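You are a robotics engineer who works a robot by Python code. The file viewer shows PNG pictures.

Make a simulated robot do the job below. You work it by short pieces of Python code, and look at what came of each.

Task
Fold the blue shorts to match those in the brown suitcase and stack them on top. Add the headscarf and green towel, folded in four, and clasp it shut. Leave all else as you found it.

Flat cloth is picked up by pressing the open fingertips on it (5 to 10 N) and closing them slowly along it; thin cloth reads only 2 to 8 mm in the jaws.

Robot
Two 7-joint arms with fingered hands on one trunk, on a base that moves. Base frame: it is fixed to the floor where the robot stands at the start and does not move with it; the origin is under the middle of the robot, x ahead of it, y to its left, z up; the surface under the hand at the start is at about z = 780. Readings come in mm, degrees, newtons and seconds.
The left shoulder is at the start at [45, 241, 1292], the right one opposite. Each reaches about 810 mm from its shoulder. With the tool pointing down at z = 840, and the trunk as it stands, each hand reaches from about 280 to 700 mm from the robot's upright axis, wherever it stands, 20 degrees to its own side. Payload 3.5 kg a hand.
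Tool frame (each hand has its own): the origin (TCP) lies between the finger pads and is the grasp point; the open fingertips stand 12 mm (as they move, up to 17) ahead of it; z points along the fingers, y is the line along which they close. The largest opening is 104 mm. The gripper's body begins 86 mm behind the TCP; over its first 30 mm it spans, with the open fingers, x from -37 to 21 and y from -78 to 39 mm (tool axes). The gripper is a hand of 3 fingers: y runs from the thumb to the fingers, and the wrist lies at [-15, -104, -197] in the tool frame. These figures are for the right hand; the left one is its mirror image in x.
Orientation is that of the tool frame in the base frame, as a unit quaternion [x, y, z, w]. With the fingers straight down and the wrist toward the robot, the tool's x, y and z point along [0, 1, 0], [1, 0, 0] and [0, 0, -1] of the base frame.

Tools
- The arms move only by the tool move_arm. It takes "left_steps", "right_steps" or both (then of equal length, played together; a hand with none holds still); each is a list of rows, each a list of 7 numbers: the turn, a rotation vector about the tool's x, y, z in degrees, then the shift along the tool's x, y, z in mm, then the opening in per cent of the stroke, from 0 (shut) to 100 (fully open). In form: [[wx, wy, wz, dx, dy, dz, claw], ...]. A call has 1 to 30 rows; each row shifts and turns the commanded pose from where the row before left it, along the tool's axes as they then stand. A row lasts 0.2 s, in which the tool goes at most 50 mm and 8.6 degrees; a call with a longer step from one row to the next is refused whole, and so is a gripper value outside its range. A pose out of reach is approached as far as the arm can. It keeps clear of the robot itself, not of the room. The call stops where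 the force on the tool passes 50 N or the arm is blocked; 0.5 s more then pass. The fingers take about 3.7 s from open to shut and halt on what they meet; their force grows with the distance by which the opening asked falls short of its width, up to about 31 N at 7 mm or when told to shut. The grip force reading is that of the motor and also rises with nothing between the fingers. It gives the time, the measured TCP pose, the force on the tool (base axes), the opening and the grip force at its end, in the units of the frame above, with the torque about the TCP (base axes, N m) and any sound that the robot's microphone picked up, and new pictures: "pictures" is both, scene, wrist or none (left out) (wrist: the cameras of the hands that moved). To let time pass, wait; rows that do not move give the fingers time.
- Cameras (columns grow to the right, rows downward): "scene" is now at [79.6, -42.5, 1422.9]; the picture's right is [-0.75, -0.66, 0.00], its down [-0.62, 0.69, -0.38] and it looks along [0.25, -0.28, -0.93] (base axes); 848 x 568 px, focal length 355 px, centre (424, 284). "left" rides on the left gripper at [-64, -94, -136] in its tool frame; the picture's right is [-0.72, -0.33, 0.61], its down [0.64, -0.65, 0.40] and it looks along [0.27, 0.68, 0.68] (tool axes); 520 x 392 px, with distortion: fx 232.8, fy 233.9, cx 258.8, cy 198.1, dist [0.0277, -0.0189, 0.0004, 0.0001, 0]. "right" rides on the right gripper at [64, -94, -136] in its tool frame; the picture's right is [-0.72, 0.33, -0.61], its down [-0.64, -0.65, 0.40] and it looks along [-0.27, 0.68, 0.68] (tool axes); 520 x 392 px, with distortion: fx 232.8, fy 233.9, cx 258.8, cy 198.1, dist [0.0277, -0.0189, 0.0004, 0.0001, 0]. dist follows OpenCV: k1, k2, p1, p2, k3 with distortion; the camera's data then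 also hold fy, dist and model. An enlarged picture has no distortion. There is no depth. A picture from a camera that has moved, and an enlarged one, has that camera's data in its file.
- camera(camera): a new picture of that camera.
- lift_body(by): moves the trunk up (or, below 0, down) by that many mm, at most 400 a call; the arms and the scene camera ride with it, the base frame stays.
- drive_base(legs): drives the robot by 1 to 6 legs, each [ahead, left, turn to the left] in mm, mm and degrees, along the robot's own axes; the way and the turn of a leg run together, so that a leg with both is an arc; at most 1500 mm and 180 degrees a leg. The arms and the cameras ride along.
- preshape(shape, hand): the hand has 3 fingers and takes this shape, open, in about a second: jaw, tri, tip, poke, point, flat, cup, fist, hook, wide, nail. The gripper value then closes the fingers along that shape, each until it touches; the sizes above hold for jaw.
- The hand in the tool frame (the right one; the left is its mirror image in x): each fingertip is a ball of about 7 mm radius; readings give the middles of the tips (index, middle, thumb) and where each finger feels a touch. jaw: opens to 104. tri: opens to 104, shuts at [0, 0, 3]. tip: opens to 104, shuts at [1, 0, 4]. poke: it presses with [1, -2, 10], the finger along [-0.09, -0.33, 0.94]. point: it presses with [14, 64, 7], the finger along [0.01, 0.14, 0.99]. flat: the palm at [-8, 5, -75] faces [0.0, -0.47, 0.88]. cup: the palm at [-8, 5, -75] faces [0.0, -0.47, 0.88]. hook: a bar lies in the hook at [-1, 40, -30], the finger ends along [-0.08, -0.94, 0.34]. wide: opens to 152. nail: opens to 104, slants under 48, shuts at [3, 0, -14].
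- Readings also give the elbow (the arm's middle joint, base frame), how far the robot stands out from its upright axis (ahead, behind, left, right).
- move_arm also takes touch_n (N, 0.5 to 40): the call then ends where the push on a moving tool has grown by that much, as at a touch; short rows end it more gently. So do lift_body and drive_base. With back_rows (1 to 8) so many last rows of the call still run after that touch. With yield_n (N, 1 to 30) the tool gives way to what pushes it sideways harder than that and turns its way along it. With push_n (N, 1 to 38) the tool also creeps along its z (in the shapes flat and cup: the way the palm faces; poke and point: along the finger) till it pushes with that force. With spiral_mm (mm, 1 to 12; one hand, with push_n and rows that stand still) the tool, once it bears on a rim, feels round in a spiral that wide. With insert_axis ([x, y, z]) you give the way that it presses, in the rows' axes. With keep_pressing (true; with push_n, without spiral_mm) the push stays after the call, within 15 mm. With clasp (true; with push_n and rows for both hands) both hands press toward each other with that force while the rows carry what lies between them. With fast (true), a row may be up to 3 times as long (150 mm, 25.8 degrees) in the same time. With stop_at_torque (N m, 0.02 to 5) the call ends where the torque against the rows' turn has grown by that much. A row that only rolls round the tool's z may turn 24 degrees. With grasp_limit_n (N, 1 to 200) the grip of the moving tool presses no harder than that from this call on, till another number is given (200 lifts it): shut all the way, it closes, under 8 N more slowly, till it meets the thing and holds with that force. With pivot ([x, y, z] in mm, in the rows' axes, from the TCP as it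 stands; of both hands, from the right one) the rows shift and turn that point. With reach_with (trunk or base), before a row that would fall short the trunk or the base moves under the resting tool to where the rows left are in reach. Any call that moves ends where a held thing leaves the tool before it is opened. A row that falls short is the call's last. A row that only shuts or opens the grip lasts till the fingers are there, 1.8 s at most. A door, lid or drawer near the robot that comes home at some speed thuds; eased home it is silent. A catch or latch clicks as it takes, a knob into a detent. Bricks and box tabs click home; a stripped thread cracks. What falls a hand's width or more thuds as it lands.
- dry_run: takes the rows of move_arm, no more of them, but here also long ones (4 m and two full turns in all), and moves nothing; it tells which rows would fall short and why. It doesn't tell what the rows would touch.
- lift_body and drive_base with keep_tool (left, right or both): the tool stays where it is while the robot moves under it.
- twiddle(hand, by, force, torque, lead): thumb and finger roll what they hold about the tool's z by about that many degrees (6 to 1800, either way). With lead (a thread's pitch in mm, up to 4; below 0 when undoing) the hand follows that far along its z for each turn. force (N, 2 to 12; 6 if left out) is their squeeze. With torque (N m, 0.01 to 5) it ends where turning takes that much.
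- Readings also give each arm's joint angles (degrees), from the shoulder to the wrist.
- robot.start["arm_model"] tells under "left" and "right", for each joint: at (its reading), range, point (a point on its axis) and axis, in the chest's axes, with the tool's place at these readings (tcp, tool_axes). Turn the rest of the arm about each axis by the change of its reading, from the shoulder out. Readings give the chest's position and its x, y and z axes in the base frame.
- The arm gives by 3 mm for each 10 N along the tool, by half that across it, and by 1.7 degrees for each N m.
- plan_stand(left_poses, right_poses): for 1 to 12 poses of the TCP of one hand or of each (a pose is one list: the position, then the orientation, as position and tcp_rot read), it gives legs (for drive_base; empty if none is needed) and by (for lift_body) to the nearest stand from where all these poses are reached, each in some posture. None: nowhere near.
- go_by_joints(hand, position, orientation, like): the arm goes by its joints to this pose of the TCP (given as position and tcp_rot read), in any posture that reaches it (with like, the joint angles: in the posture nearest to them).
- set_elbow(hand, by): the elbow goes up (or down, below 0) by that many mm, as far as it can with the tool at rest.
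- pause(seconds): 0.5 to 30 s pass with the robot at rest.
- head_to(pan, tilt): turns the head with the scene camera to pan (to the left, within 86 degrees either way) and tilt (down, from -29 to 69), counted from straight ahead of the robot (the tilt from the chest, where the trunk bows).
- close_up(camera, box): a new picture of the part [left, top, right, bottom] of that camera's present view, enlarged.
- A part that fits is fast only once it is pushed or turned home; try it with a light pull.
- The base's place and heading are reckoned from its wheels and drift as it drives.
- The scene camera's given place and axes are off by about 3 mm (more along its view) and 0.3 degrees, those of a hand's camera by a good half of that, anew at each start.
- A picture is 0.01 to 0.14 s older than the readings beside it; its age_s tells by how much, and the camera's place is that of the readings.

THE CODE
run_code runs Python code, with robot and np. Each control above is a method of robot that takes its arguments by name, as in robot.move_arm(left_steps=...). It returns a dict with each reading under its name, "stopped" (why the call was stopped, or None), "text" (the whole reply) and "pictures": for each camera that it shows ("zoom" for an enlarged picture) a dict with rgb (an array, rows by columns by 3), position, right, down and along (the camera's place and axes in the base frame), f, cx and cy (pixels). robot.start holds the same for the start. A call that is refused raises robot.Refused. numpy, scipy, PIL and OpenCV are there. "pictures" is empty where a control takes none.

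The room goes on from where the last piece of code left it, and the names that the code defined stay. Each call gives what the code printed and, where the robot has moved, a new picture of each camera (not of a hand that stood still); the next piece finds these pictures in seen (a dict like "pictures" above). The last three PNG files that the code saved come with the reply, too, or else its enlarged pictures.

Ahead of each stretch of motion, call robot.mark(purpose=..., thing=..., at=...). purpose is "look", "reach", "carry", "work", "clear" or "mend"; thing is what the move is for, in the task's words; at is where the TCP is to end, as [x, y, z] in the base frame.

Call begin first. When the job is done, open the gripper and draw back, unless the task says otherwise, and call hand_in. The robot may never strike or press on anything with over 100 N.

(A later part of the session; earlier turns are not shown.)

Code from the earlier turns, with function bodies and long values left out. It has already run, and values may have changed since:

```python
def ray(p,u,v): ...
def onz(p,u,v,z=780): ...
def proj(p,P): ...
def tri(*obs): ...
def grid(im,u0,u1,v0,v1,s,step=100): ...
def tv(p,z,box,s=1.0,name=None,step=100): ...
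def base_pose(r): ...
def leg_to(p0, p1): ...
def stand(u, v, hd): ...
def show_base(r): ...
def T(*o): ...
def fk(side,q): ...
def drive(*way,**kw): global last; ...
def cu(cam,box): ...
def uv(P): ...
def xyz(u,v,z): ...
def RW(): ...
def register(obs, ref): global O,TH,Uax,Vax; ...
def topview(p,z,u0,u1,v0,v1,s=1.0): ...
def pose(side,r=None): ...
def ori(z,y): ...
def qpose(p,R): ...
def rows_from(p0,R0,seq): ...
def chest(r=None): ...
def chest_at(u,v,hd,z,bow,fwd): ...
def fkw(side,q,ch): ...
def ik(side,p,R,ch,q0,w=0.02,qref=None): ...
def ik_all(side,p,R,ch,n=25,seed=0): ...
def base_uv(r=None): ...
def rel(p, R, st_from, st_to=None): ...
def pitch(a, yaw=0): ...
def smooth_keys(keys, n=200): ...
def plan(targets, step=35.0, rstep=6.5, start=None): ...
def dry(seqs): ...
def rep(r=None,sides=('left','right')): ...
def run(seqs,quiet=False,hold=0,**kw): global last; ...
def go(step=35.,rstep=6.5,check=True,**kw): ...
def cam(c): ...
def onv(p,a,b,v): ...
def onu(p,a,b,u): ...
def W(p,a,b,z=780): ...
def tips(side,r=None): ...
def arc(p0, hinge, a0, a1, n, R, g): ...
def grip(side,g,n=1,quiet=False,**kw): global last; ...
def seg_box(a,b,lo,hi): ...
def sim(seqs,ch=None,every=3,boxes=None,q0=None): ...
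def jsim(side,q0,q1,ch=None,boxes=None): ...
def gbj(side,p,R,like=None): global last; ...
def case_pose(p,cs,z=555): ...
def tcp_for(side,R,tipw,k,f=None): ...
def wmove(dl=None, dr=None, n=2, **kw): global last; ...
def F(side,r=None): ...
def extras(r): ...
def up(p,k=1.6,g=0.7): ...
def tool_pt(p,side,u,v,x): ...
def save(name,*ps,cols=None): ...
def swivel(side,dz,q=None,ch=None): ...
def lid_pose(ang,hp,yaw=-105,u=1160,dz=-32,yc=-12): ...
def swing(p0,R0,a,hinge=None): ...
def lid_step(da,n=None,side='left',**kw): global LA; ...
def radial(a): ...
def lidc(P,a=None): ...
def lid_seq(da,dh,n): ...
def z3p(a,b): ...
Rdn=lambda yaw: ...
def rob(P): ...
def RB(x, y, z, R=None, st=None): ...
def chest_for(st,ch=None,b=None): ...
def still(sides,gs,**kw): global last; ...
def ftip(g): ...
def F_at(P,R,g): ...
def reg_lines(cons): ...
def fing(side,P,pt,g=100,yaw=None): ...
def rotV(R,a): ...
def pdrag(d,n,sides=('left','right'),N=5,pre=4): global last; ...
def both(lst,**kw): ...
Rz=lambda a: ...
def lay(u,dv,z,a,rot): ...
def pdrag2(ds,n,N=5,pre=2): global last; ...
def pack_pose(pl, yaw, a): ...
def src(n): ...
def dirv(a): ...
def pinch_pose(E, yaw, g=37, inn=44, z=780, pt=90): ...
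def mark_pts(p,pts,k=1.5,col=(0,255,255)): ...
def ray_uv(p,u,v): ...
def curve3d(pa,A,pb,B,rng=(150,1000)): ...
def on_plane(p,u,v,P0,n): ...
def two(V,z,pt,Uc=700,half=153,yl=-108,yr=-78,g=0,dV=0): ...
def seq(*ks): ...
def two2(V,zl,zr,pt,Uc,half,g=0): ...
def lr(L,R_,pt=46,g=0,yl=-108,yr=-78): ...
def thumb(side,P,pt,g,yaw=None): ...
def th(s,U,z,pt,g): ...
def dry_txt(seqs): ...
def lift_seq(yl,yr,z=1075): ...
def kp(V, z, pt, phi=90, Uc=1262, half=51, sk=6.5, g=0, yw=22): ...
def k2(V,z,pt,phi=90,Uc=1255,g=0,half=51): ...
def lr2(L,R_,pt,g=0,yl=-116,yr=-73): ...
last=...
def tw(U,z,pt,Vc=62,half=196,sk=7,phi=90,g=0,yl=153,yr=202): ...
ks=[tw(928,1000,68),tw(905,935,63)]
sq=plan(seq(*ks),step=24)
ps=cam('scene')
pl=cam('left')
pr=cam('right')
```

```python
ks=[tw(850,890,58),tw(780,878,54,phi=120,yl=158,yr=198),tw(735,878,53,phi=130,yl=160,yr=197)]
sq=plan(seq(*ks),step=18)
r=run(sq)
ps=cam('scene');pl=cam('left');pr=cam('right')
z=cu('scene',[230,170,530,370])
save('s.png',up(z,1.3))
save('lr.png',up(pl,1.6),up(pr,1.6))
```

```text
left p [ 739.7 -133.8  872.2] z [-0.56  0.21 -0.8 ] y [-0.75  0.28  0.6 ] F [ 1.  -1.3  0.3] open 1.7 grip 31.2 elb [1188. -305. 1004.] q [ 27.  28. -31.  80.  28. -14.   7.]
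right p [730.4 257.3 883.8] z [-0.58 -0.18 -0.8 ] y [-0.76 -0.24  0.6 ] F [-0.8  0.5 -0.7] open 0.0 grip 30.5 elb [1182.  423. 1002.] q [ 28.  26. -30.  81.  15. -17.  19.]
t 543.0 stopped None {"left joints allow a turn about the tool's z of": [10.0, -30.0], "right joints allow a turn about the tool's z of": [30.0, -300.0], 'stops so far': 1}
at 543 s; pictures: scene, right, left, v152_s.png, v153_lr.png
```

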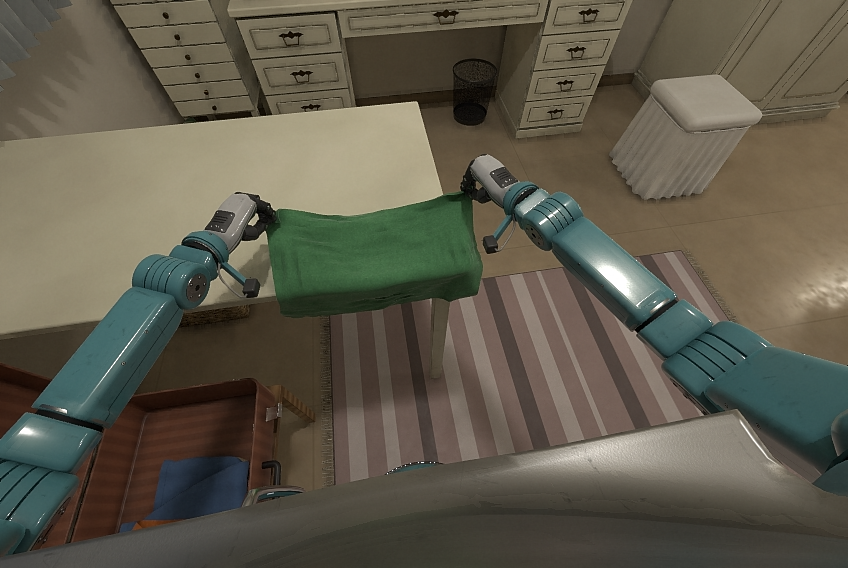

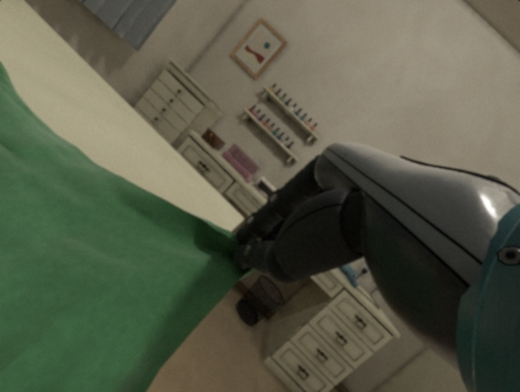

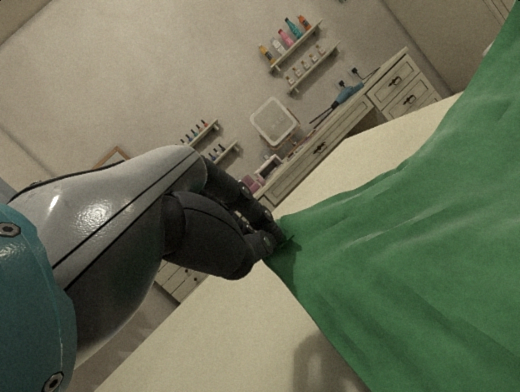

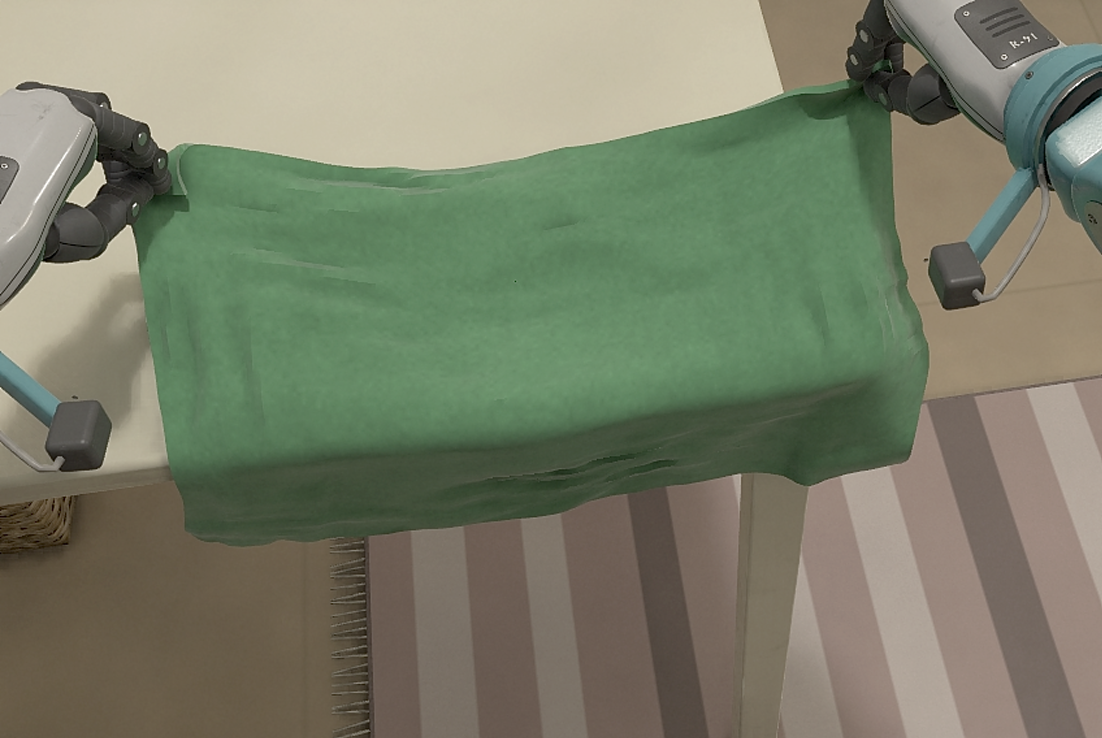

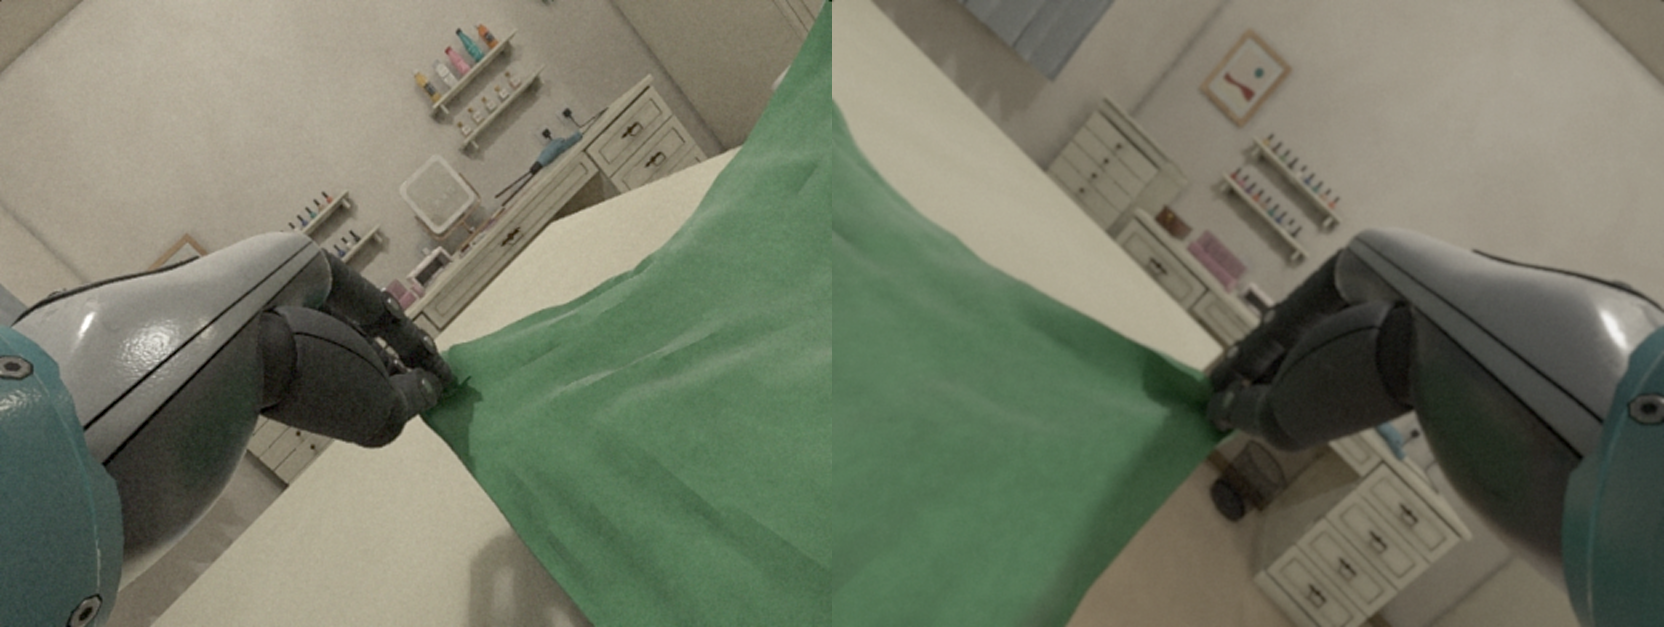

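```python
ks=[tw(660,880,51,phi=135,yl=163,yr=195)]
sq=plan(seq(*ks),step=13)
r=run(sq)
ps=cam('scene');pl=cam('left');pr=cam('right')
z=cu('scene',[230,140,530,340])
save('s.png',up(z,1.3))
```

```text
left p [ 665.7 -134.9  875. ] z [-0.6   0.18 -0.78] y [-0.74  0.22  0.63] F [ 1.1 -1.3 -0.1] open 1.7 grip 31.1 elb [1122. -270. 1033.] q [ 42.  22. -40.  57.  32.  -4.   6.]
right p [654.9 258.8 885.4] z [-0.61 -0.16 -0.78] y [-0.75 -0.2   0.63] F [-1.8 -0.2 -0.4] open 0.0 grip 30.8 elb [1115.  390. 1035.] q [ 44.  20. -38.  56.  19.  -6.  18.]
t 545.0 stopped None {"left joints allow a turn about the tool's z of": [0.0, -30.0], "right joints allow a turn about the tool's z of": [30.0, -50.0], 'stops so far': 1}
at 546 s; pictures: scene, right, left, v154_s.png
```

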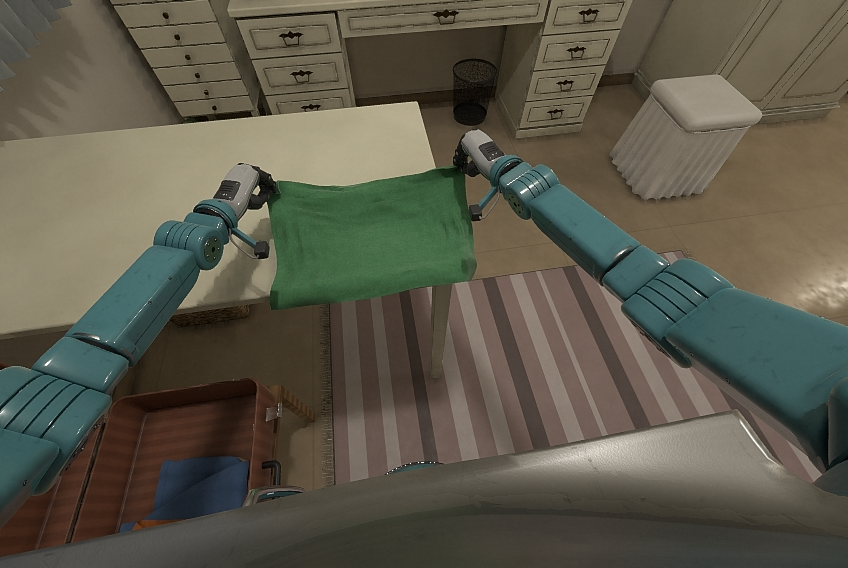

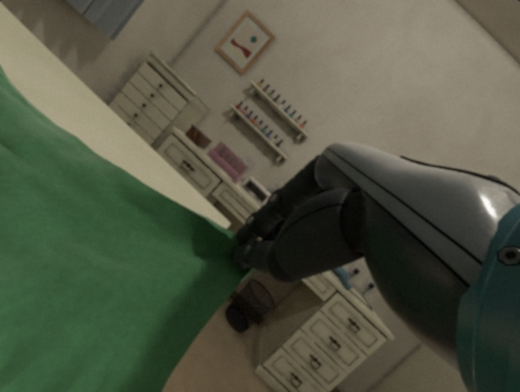

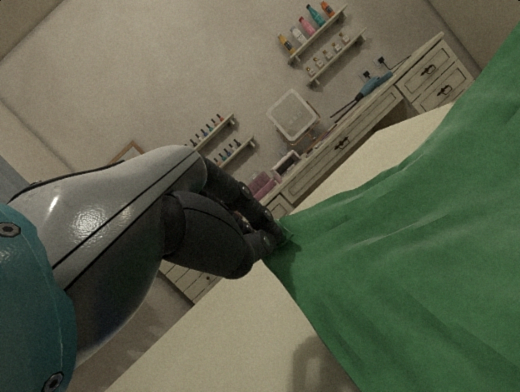

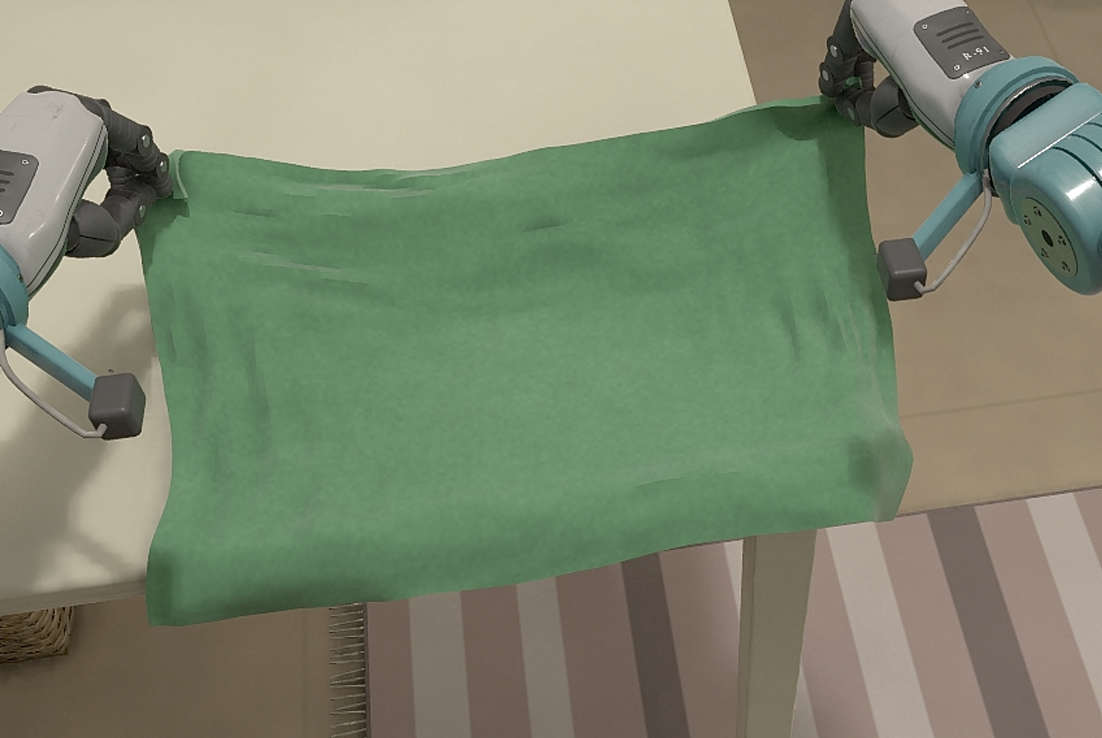

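```python
z1=cu('scene',[250,265,340,325]);z2=cu('scene',[410,240,500,300])
save('a.png',up(z1,1.0,0.6),up(z2,1.0,0.6))
tv(z,782,(560,940,-220,320),2.0,'tv.png',step=50)
print(z1['rgb'].shape)
```

```text
(568, 848, 3)
at 546 s; pictures: v155_a.png, tv.png
```

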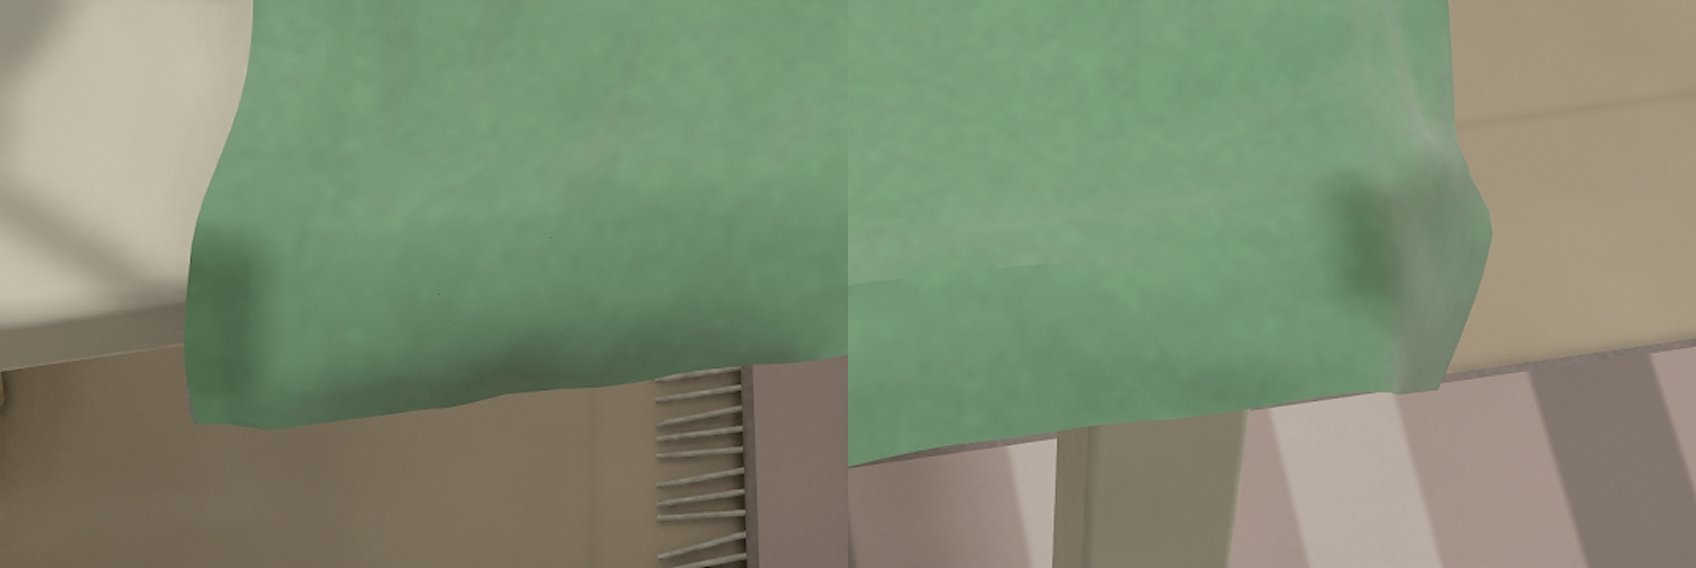

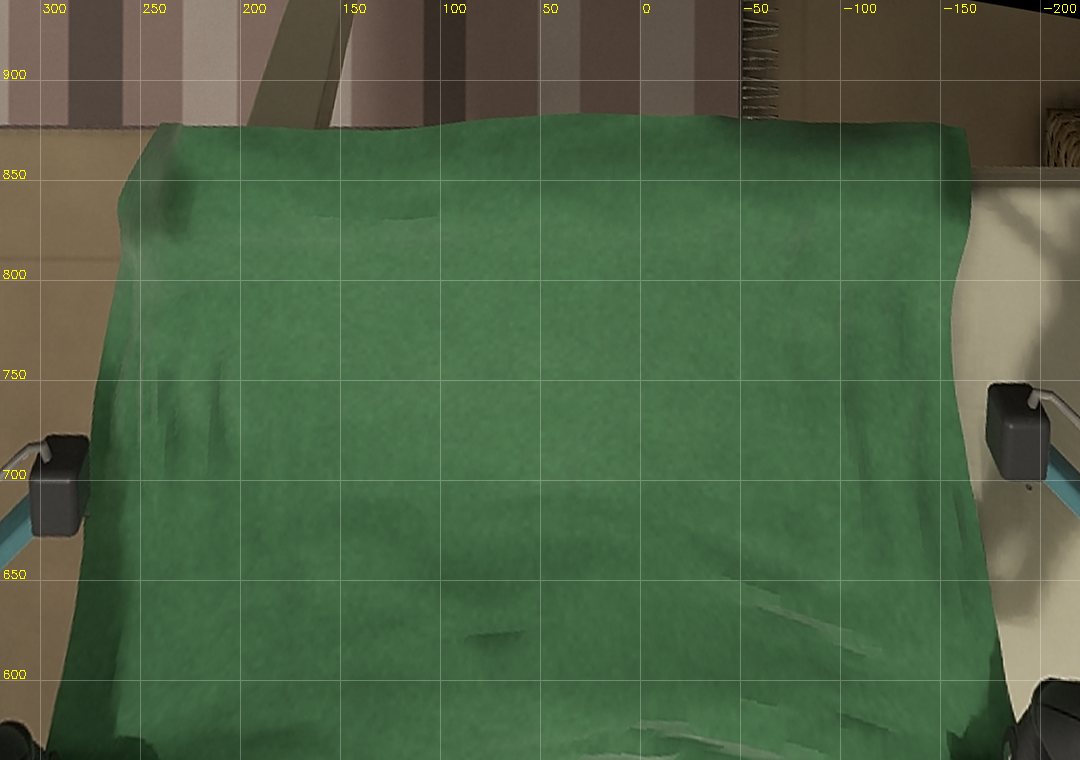

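```python
ks=[tw(610,872,46,phi=140,yl=165,yr=194)]
sq=plan(seq(*ks),step=11)
if dry(sq):
    r=run(sq)
    z=cu('scene',[230,130,530,330])
    save('s.png',up(z,1.3))
    tv(z,782,(520,900,-220,320),2.0,'tv.png',step=50)
```

```text
DRY: left hand would fall short: row 5 (row 5: the arm is stretched; short by 4.0 mm and 0.0 degrees; the last pose is in reach with the trunk moved by -100.0 mm; with reach_with the robot looks for a place from which the rows are in reach) right hand would fall short: row 5 (row 5: the arm is stretched; short by 7.0 mm and 1.0 degrees; the last pose is in reach with the trunk moved by -100.0 mm; with reach_with the robot looks for a place from which the rows are in reach)
at 546 s; pictures: scene
```

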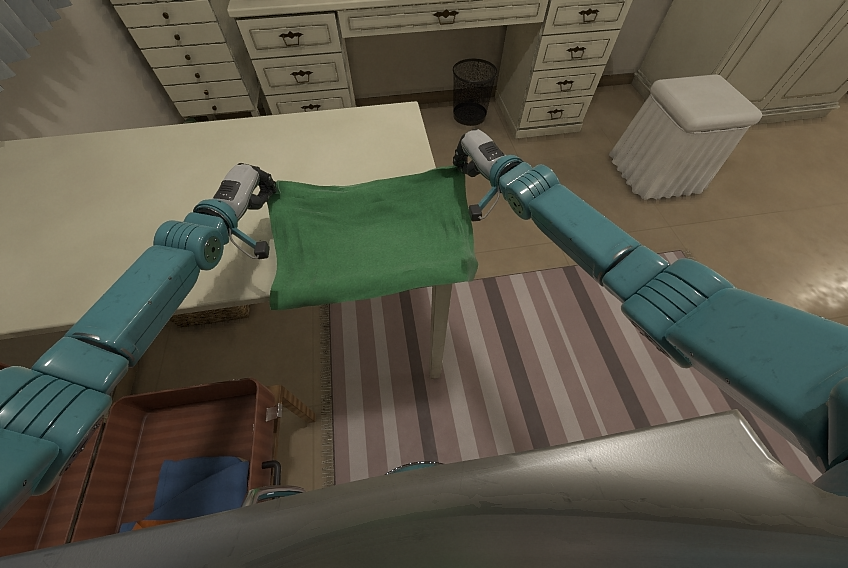

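```python
for U,zz,pt in[(612,892,53),(615,895,52),(620,898,51)]:
    sq=plan(seq(tw(U,zz,pt,phi=135,yl=165,yr=194)),step=11)
    if dry(sq): break
else: raise SystemExit
print(U,zz,pt)
r=run(sq)
z=cu('scene',[230,130,530,330])
save('s.png',up(z,1.3))
tv(z,782,(520,900,-220,320),2.0,'tv.png',step=50)
```

```text
DRY: every row is in reach
612 892 53
left p [ 615.9 -133.6  887.7] z [-0.58  0.16 -0.8 ] y [-0.77  0.2   0.61] F [ 0.7 -1.3  0. ] open 1.7 grip 31.2 elb [1064. -239. 1088.] q [ 60.  17. -62.  34.  42.   4.  16.]
right p [607.5 257.6 896.1] z [-0.58 -0.14 -0.8 ] y [-0.78 -0.19  0.6 ] F [-0.4  1.  -1.2] open 0.0 grip 31.2 elb [1059.  357. 1091.] q [ 60.  15. -57.  32.  30.   1.  23.]
t 547.7 stopped None {"left joints allow a turn about the tool's z of": [0.0, 0.0], "right joints allow a turn about the tool's z of": [0.0, 0.0], 'stops so far': 1}
at 548 s; pictures: scene, right, left, v156_s.png, tv.png
```

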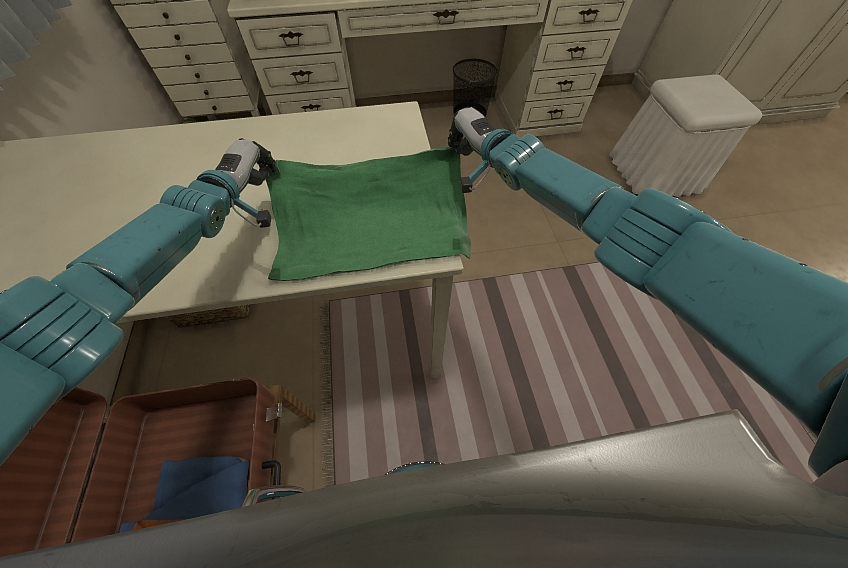

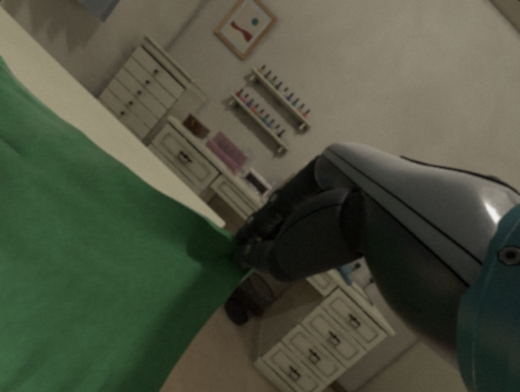

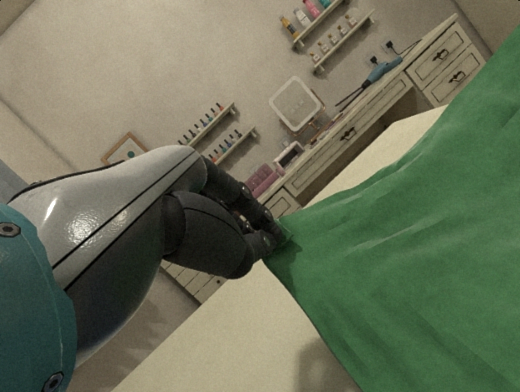

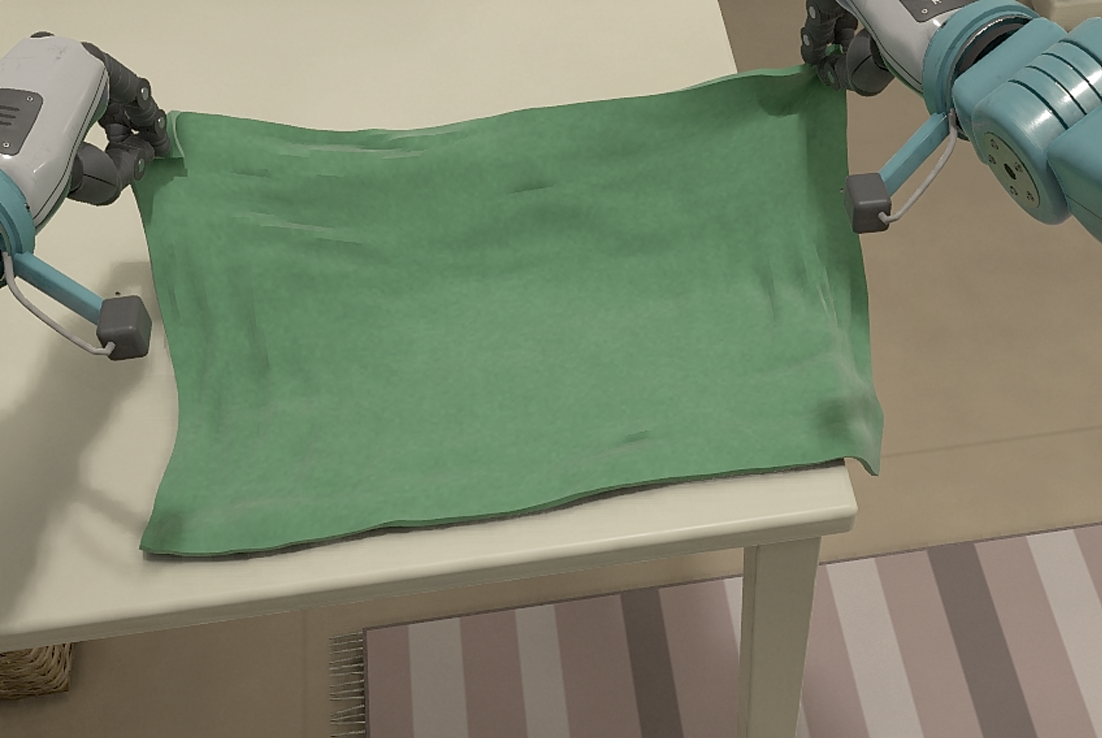

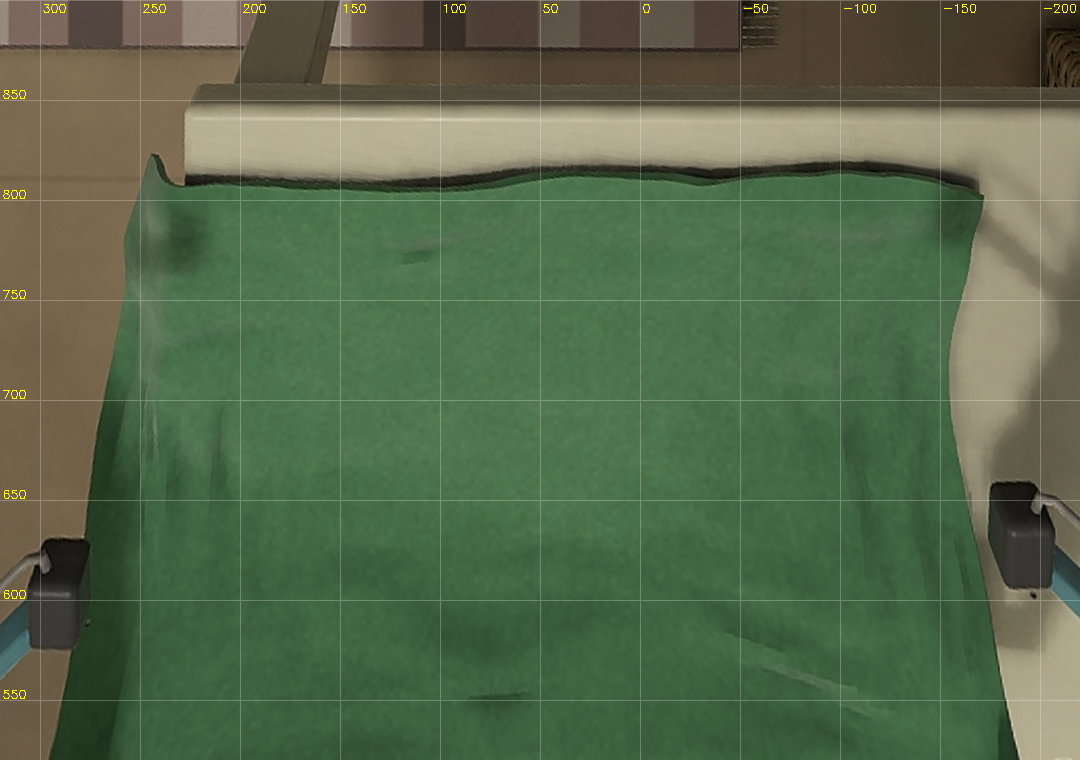

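```python
z1=cu('scene',[255,235,345,295]);z2=cu('scene',[400,215,490,275])
save('a.png',up(z1,1.0,0.6),up(z2,1.0,0.6))
import os,glob
print(os.getcwd());fs=sorted(glob.glob('v*.png'));print(fs[-60:])
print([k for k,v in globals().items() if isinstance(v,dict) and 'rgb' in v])
```

```text
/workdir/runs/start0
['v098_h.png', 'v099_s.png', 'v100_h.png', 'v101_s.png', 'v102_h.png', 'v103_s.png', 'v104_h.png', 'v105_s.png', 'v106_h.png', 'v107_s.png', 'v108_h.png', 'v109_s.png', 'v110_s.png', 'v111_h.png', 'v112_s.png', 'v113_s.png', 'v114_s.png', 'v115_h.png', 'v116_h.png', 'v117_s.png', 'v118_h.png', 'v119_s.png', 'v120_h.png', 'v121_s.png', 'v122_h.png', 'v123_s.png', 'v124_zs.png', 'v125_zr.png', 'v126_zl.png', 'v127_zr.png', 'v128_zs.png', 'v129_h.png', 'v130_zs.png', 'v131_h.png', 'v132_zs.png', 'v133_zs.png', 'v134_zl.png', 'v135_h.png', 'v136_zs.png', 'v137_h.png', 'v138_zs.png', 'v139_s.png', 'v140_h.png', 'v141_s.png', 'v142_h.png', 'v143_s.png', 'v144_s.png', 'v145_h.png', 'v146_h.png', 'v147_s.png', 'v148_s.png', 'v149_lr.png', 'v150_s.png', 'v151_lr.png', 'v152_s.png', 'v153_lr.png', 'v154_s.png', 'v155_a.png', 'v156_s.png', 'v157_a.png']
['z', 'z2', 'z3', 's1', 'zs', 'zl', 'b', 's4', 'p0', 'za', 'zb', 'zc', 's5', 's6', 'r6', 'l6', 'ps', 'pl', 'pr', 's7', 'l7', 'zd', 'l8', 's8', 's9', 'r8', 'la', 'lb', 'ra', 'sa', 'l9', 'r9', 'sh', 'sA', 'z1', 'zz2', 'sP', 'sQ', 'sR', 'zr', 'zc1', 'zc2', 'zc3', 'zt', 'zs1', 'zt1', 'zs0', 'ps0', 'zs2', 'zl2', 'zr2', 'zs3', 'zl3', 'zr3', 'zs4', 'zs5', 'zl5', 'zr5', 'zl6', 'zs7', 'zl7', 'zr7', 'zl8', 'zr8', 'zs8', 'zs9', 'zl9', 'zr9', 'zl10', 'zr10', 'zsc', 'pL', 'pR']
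at 549 s; pictures: v157_a.png
```

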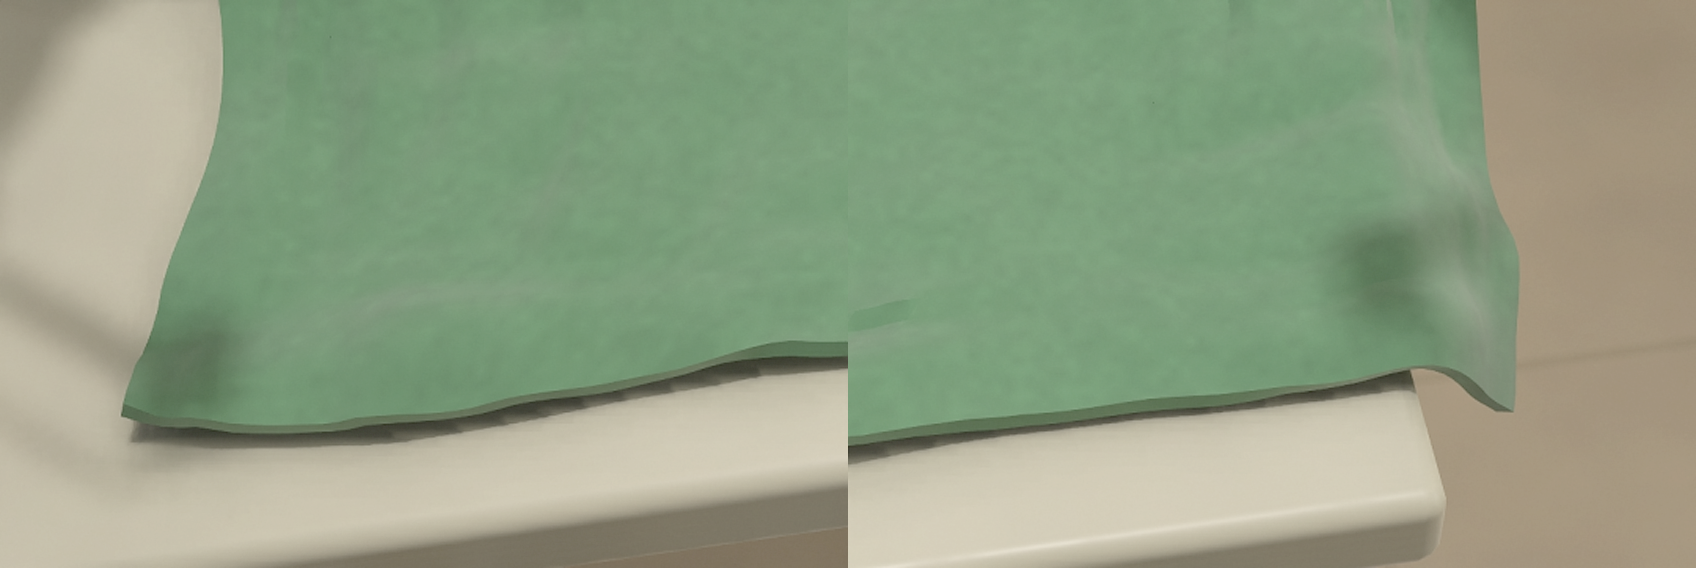

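View /workdir/runs/start0/v124_zs.png

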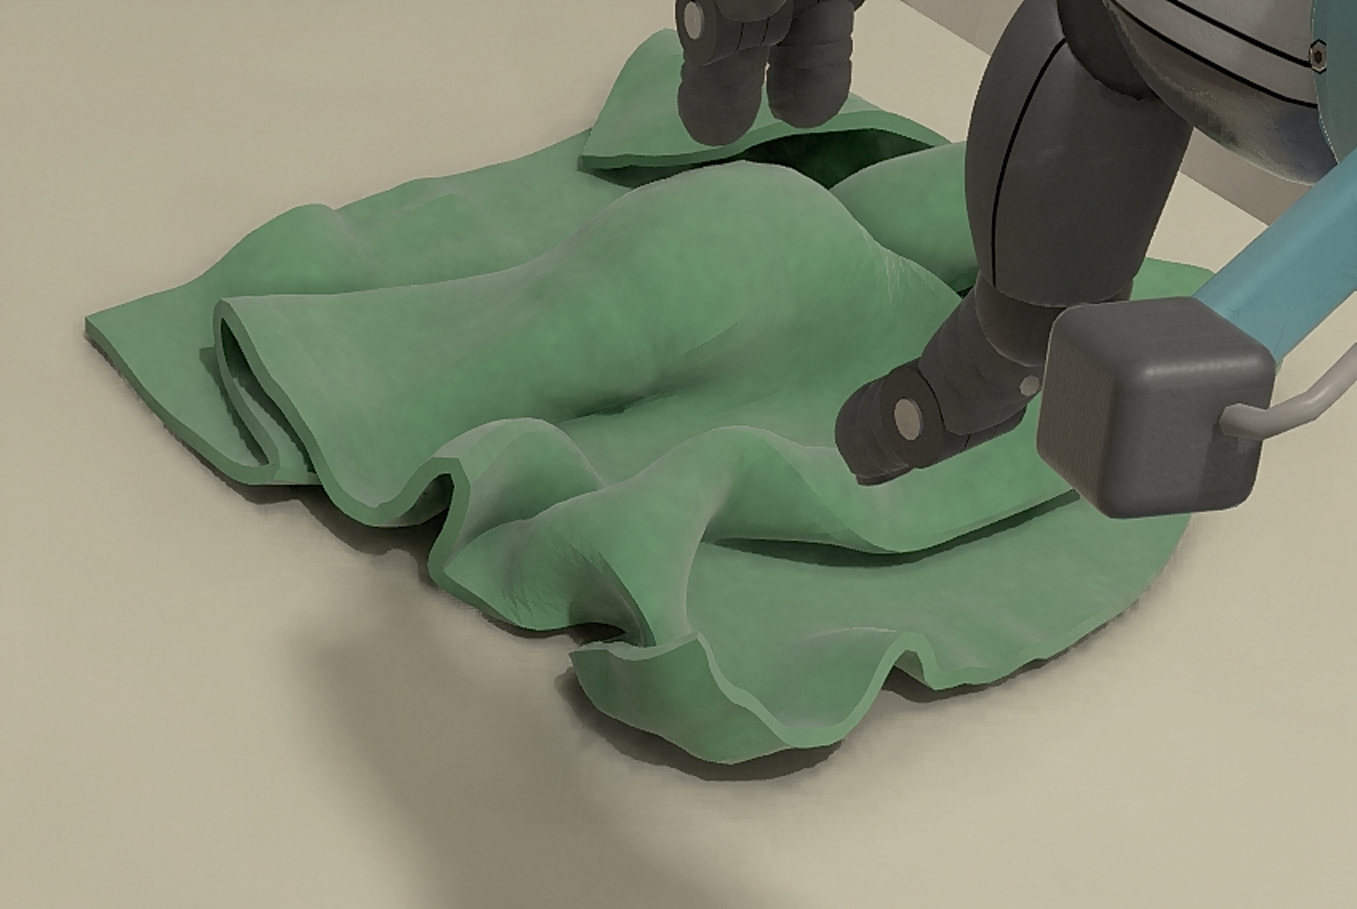

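```python
z1=cu('scene',[255,130,375,210]);z2=cu('scene',[360,115,480,195])
save('a.png',up(z1,1.0,0.6),up(z2,1.0,0.6))
zl=cu('left',[240,60,520,300]);zr=cu('right',[0,50,280,290])
save('b.png',up(zl,1.6,0.6),up(zr,1.6,0.6))
```

```text
at 549 s; pictures: v158_a.png, v159_b.png
```

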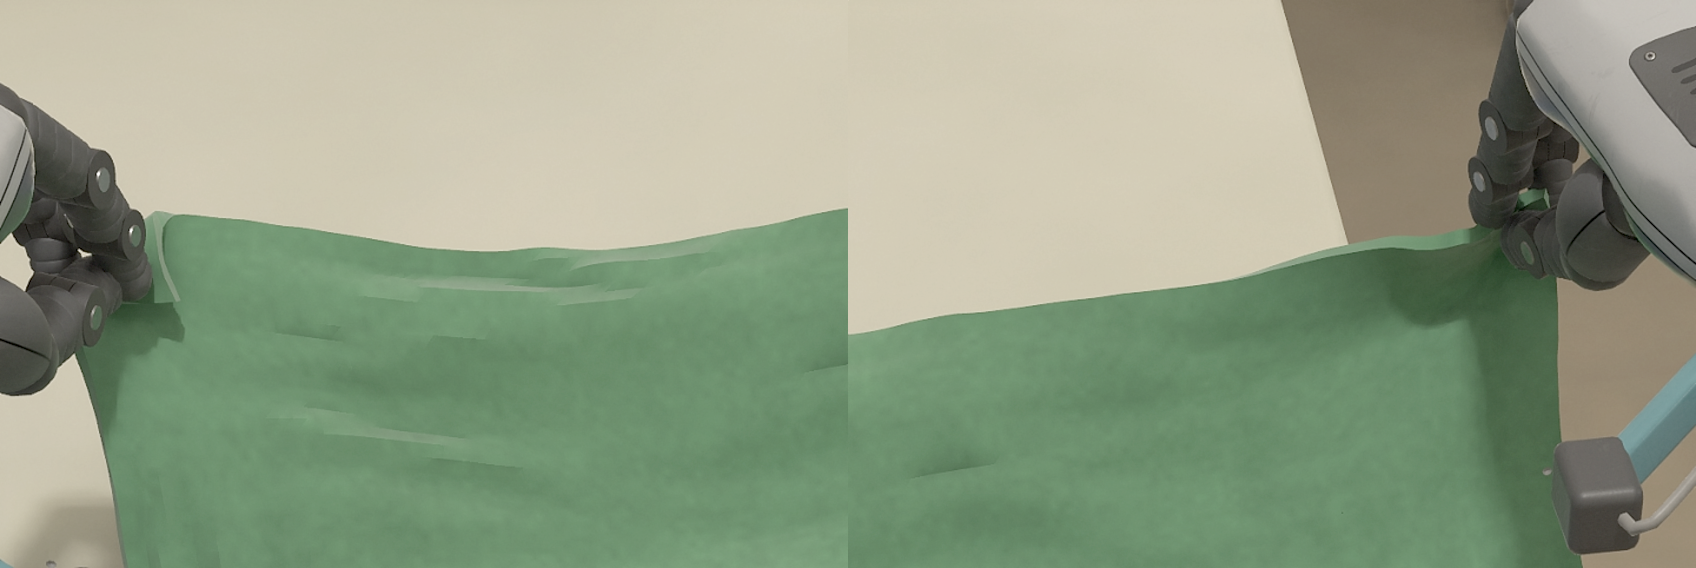

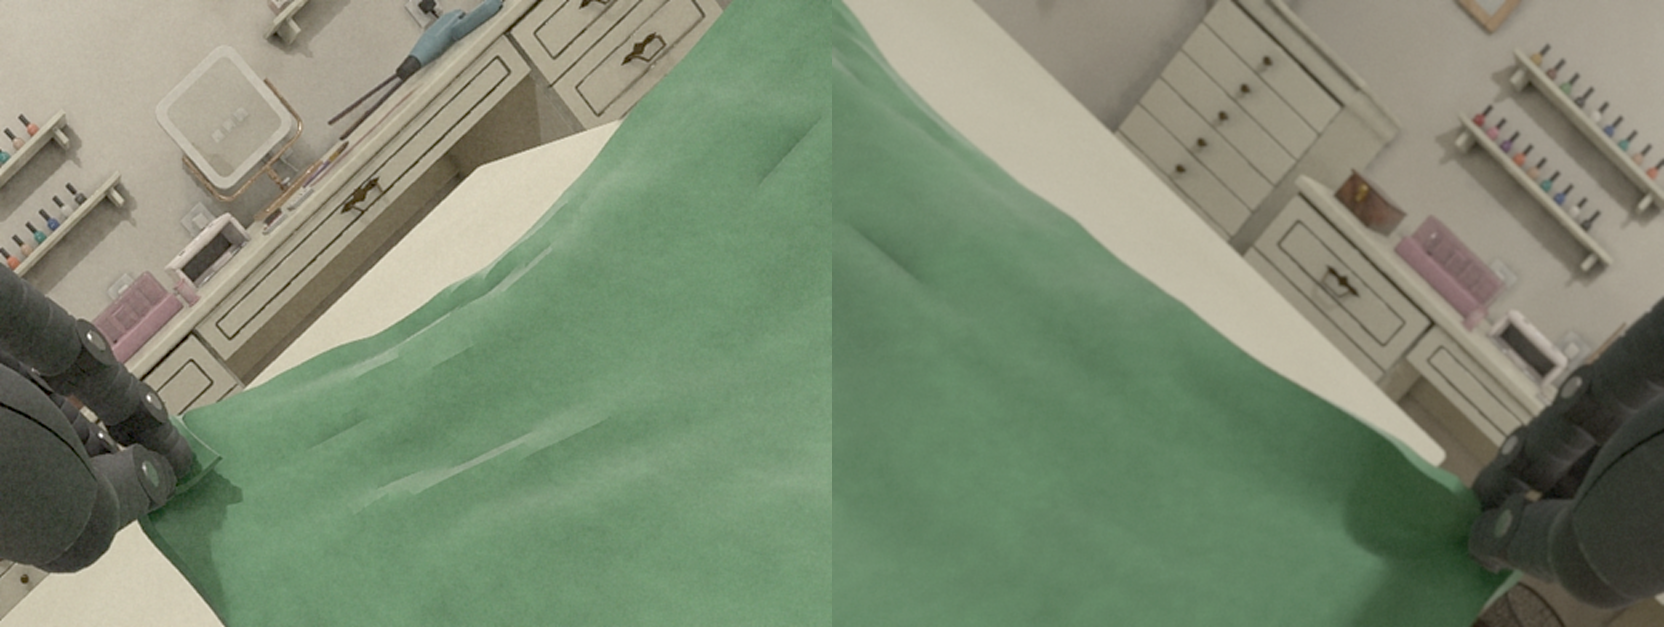

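```python
robot.mark(purpose='work',thing='green towel',at=list(xyz(790,50,805)))
ks=[tw(632,882,53,phi=118,sk=8,yl=163,yr=195,Vc=58),tw(660,884,53,phi=103,sk=9,yl=162,yr=196,Vc=56),tw(695,888,53,phi=87,sk=9,yl=160,yr=197,Vc=54),tw(735,880,52,phi=65,sk=9,yl=158,yr=198,Vc=51,half=197),tw(764,858,50,phi=44,sk=9,yl=157,yr=199,Vc=49,half=198)]
sq=plan(seq(*ks),step=14)
if dry(sq):
    r=run(sq)
    z=cu('scene',[230,160,530,360])
    save('s.png',up(z,1.3))
    tv(z,784,(560,900,-220,320),2.0,'tv.png',step=50)
    pl=cam('left');pr=cam('right');save('lr.png',up(pl,1.6),up(pr,1.6))
```

```text
DRY: every row is in reach
left p [ 758.3 -149.6  851.5] z [-0.59  0.25 -0.77] y [-0.71  0.3   0.64] F [ 0.6 -1.6  0.4] open 1.7 grip 30.6 elb [1197. -331. 1016.] q [ 27.  34. -39.  78.  32.  -1.   8.]
right p [770.3 248.1 864.1] z [-0.61 -0.21 -0.76] y [-0.72 -0.25  0.64] F [-1.2  0.8 -1. ] open 0.0 grip 31.1 elb [1222.  423.  985.] q [ 19.  26. -27.  86.  10. -11.  19.]
t 551.6 stopped None {"left joints allow a turn about the tool's z of": [280.0, -30.0], "right joints allow a turn about the tool's z of": [30.0, -290.0], 'stops so far': 1}
at 552 s; pictures: scene, right, left, v160_s.png, tv.png, v161_lr.png
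```

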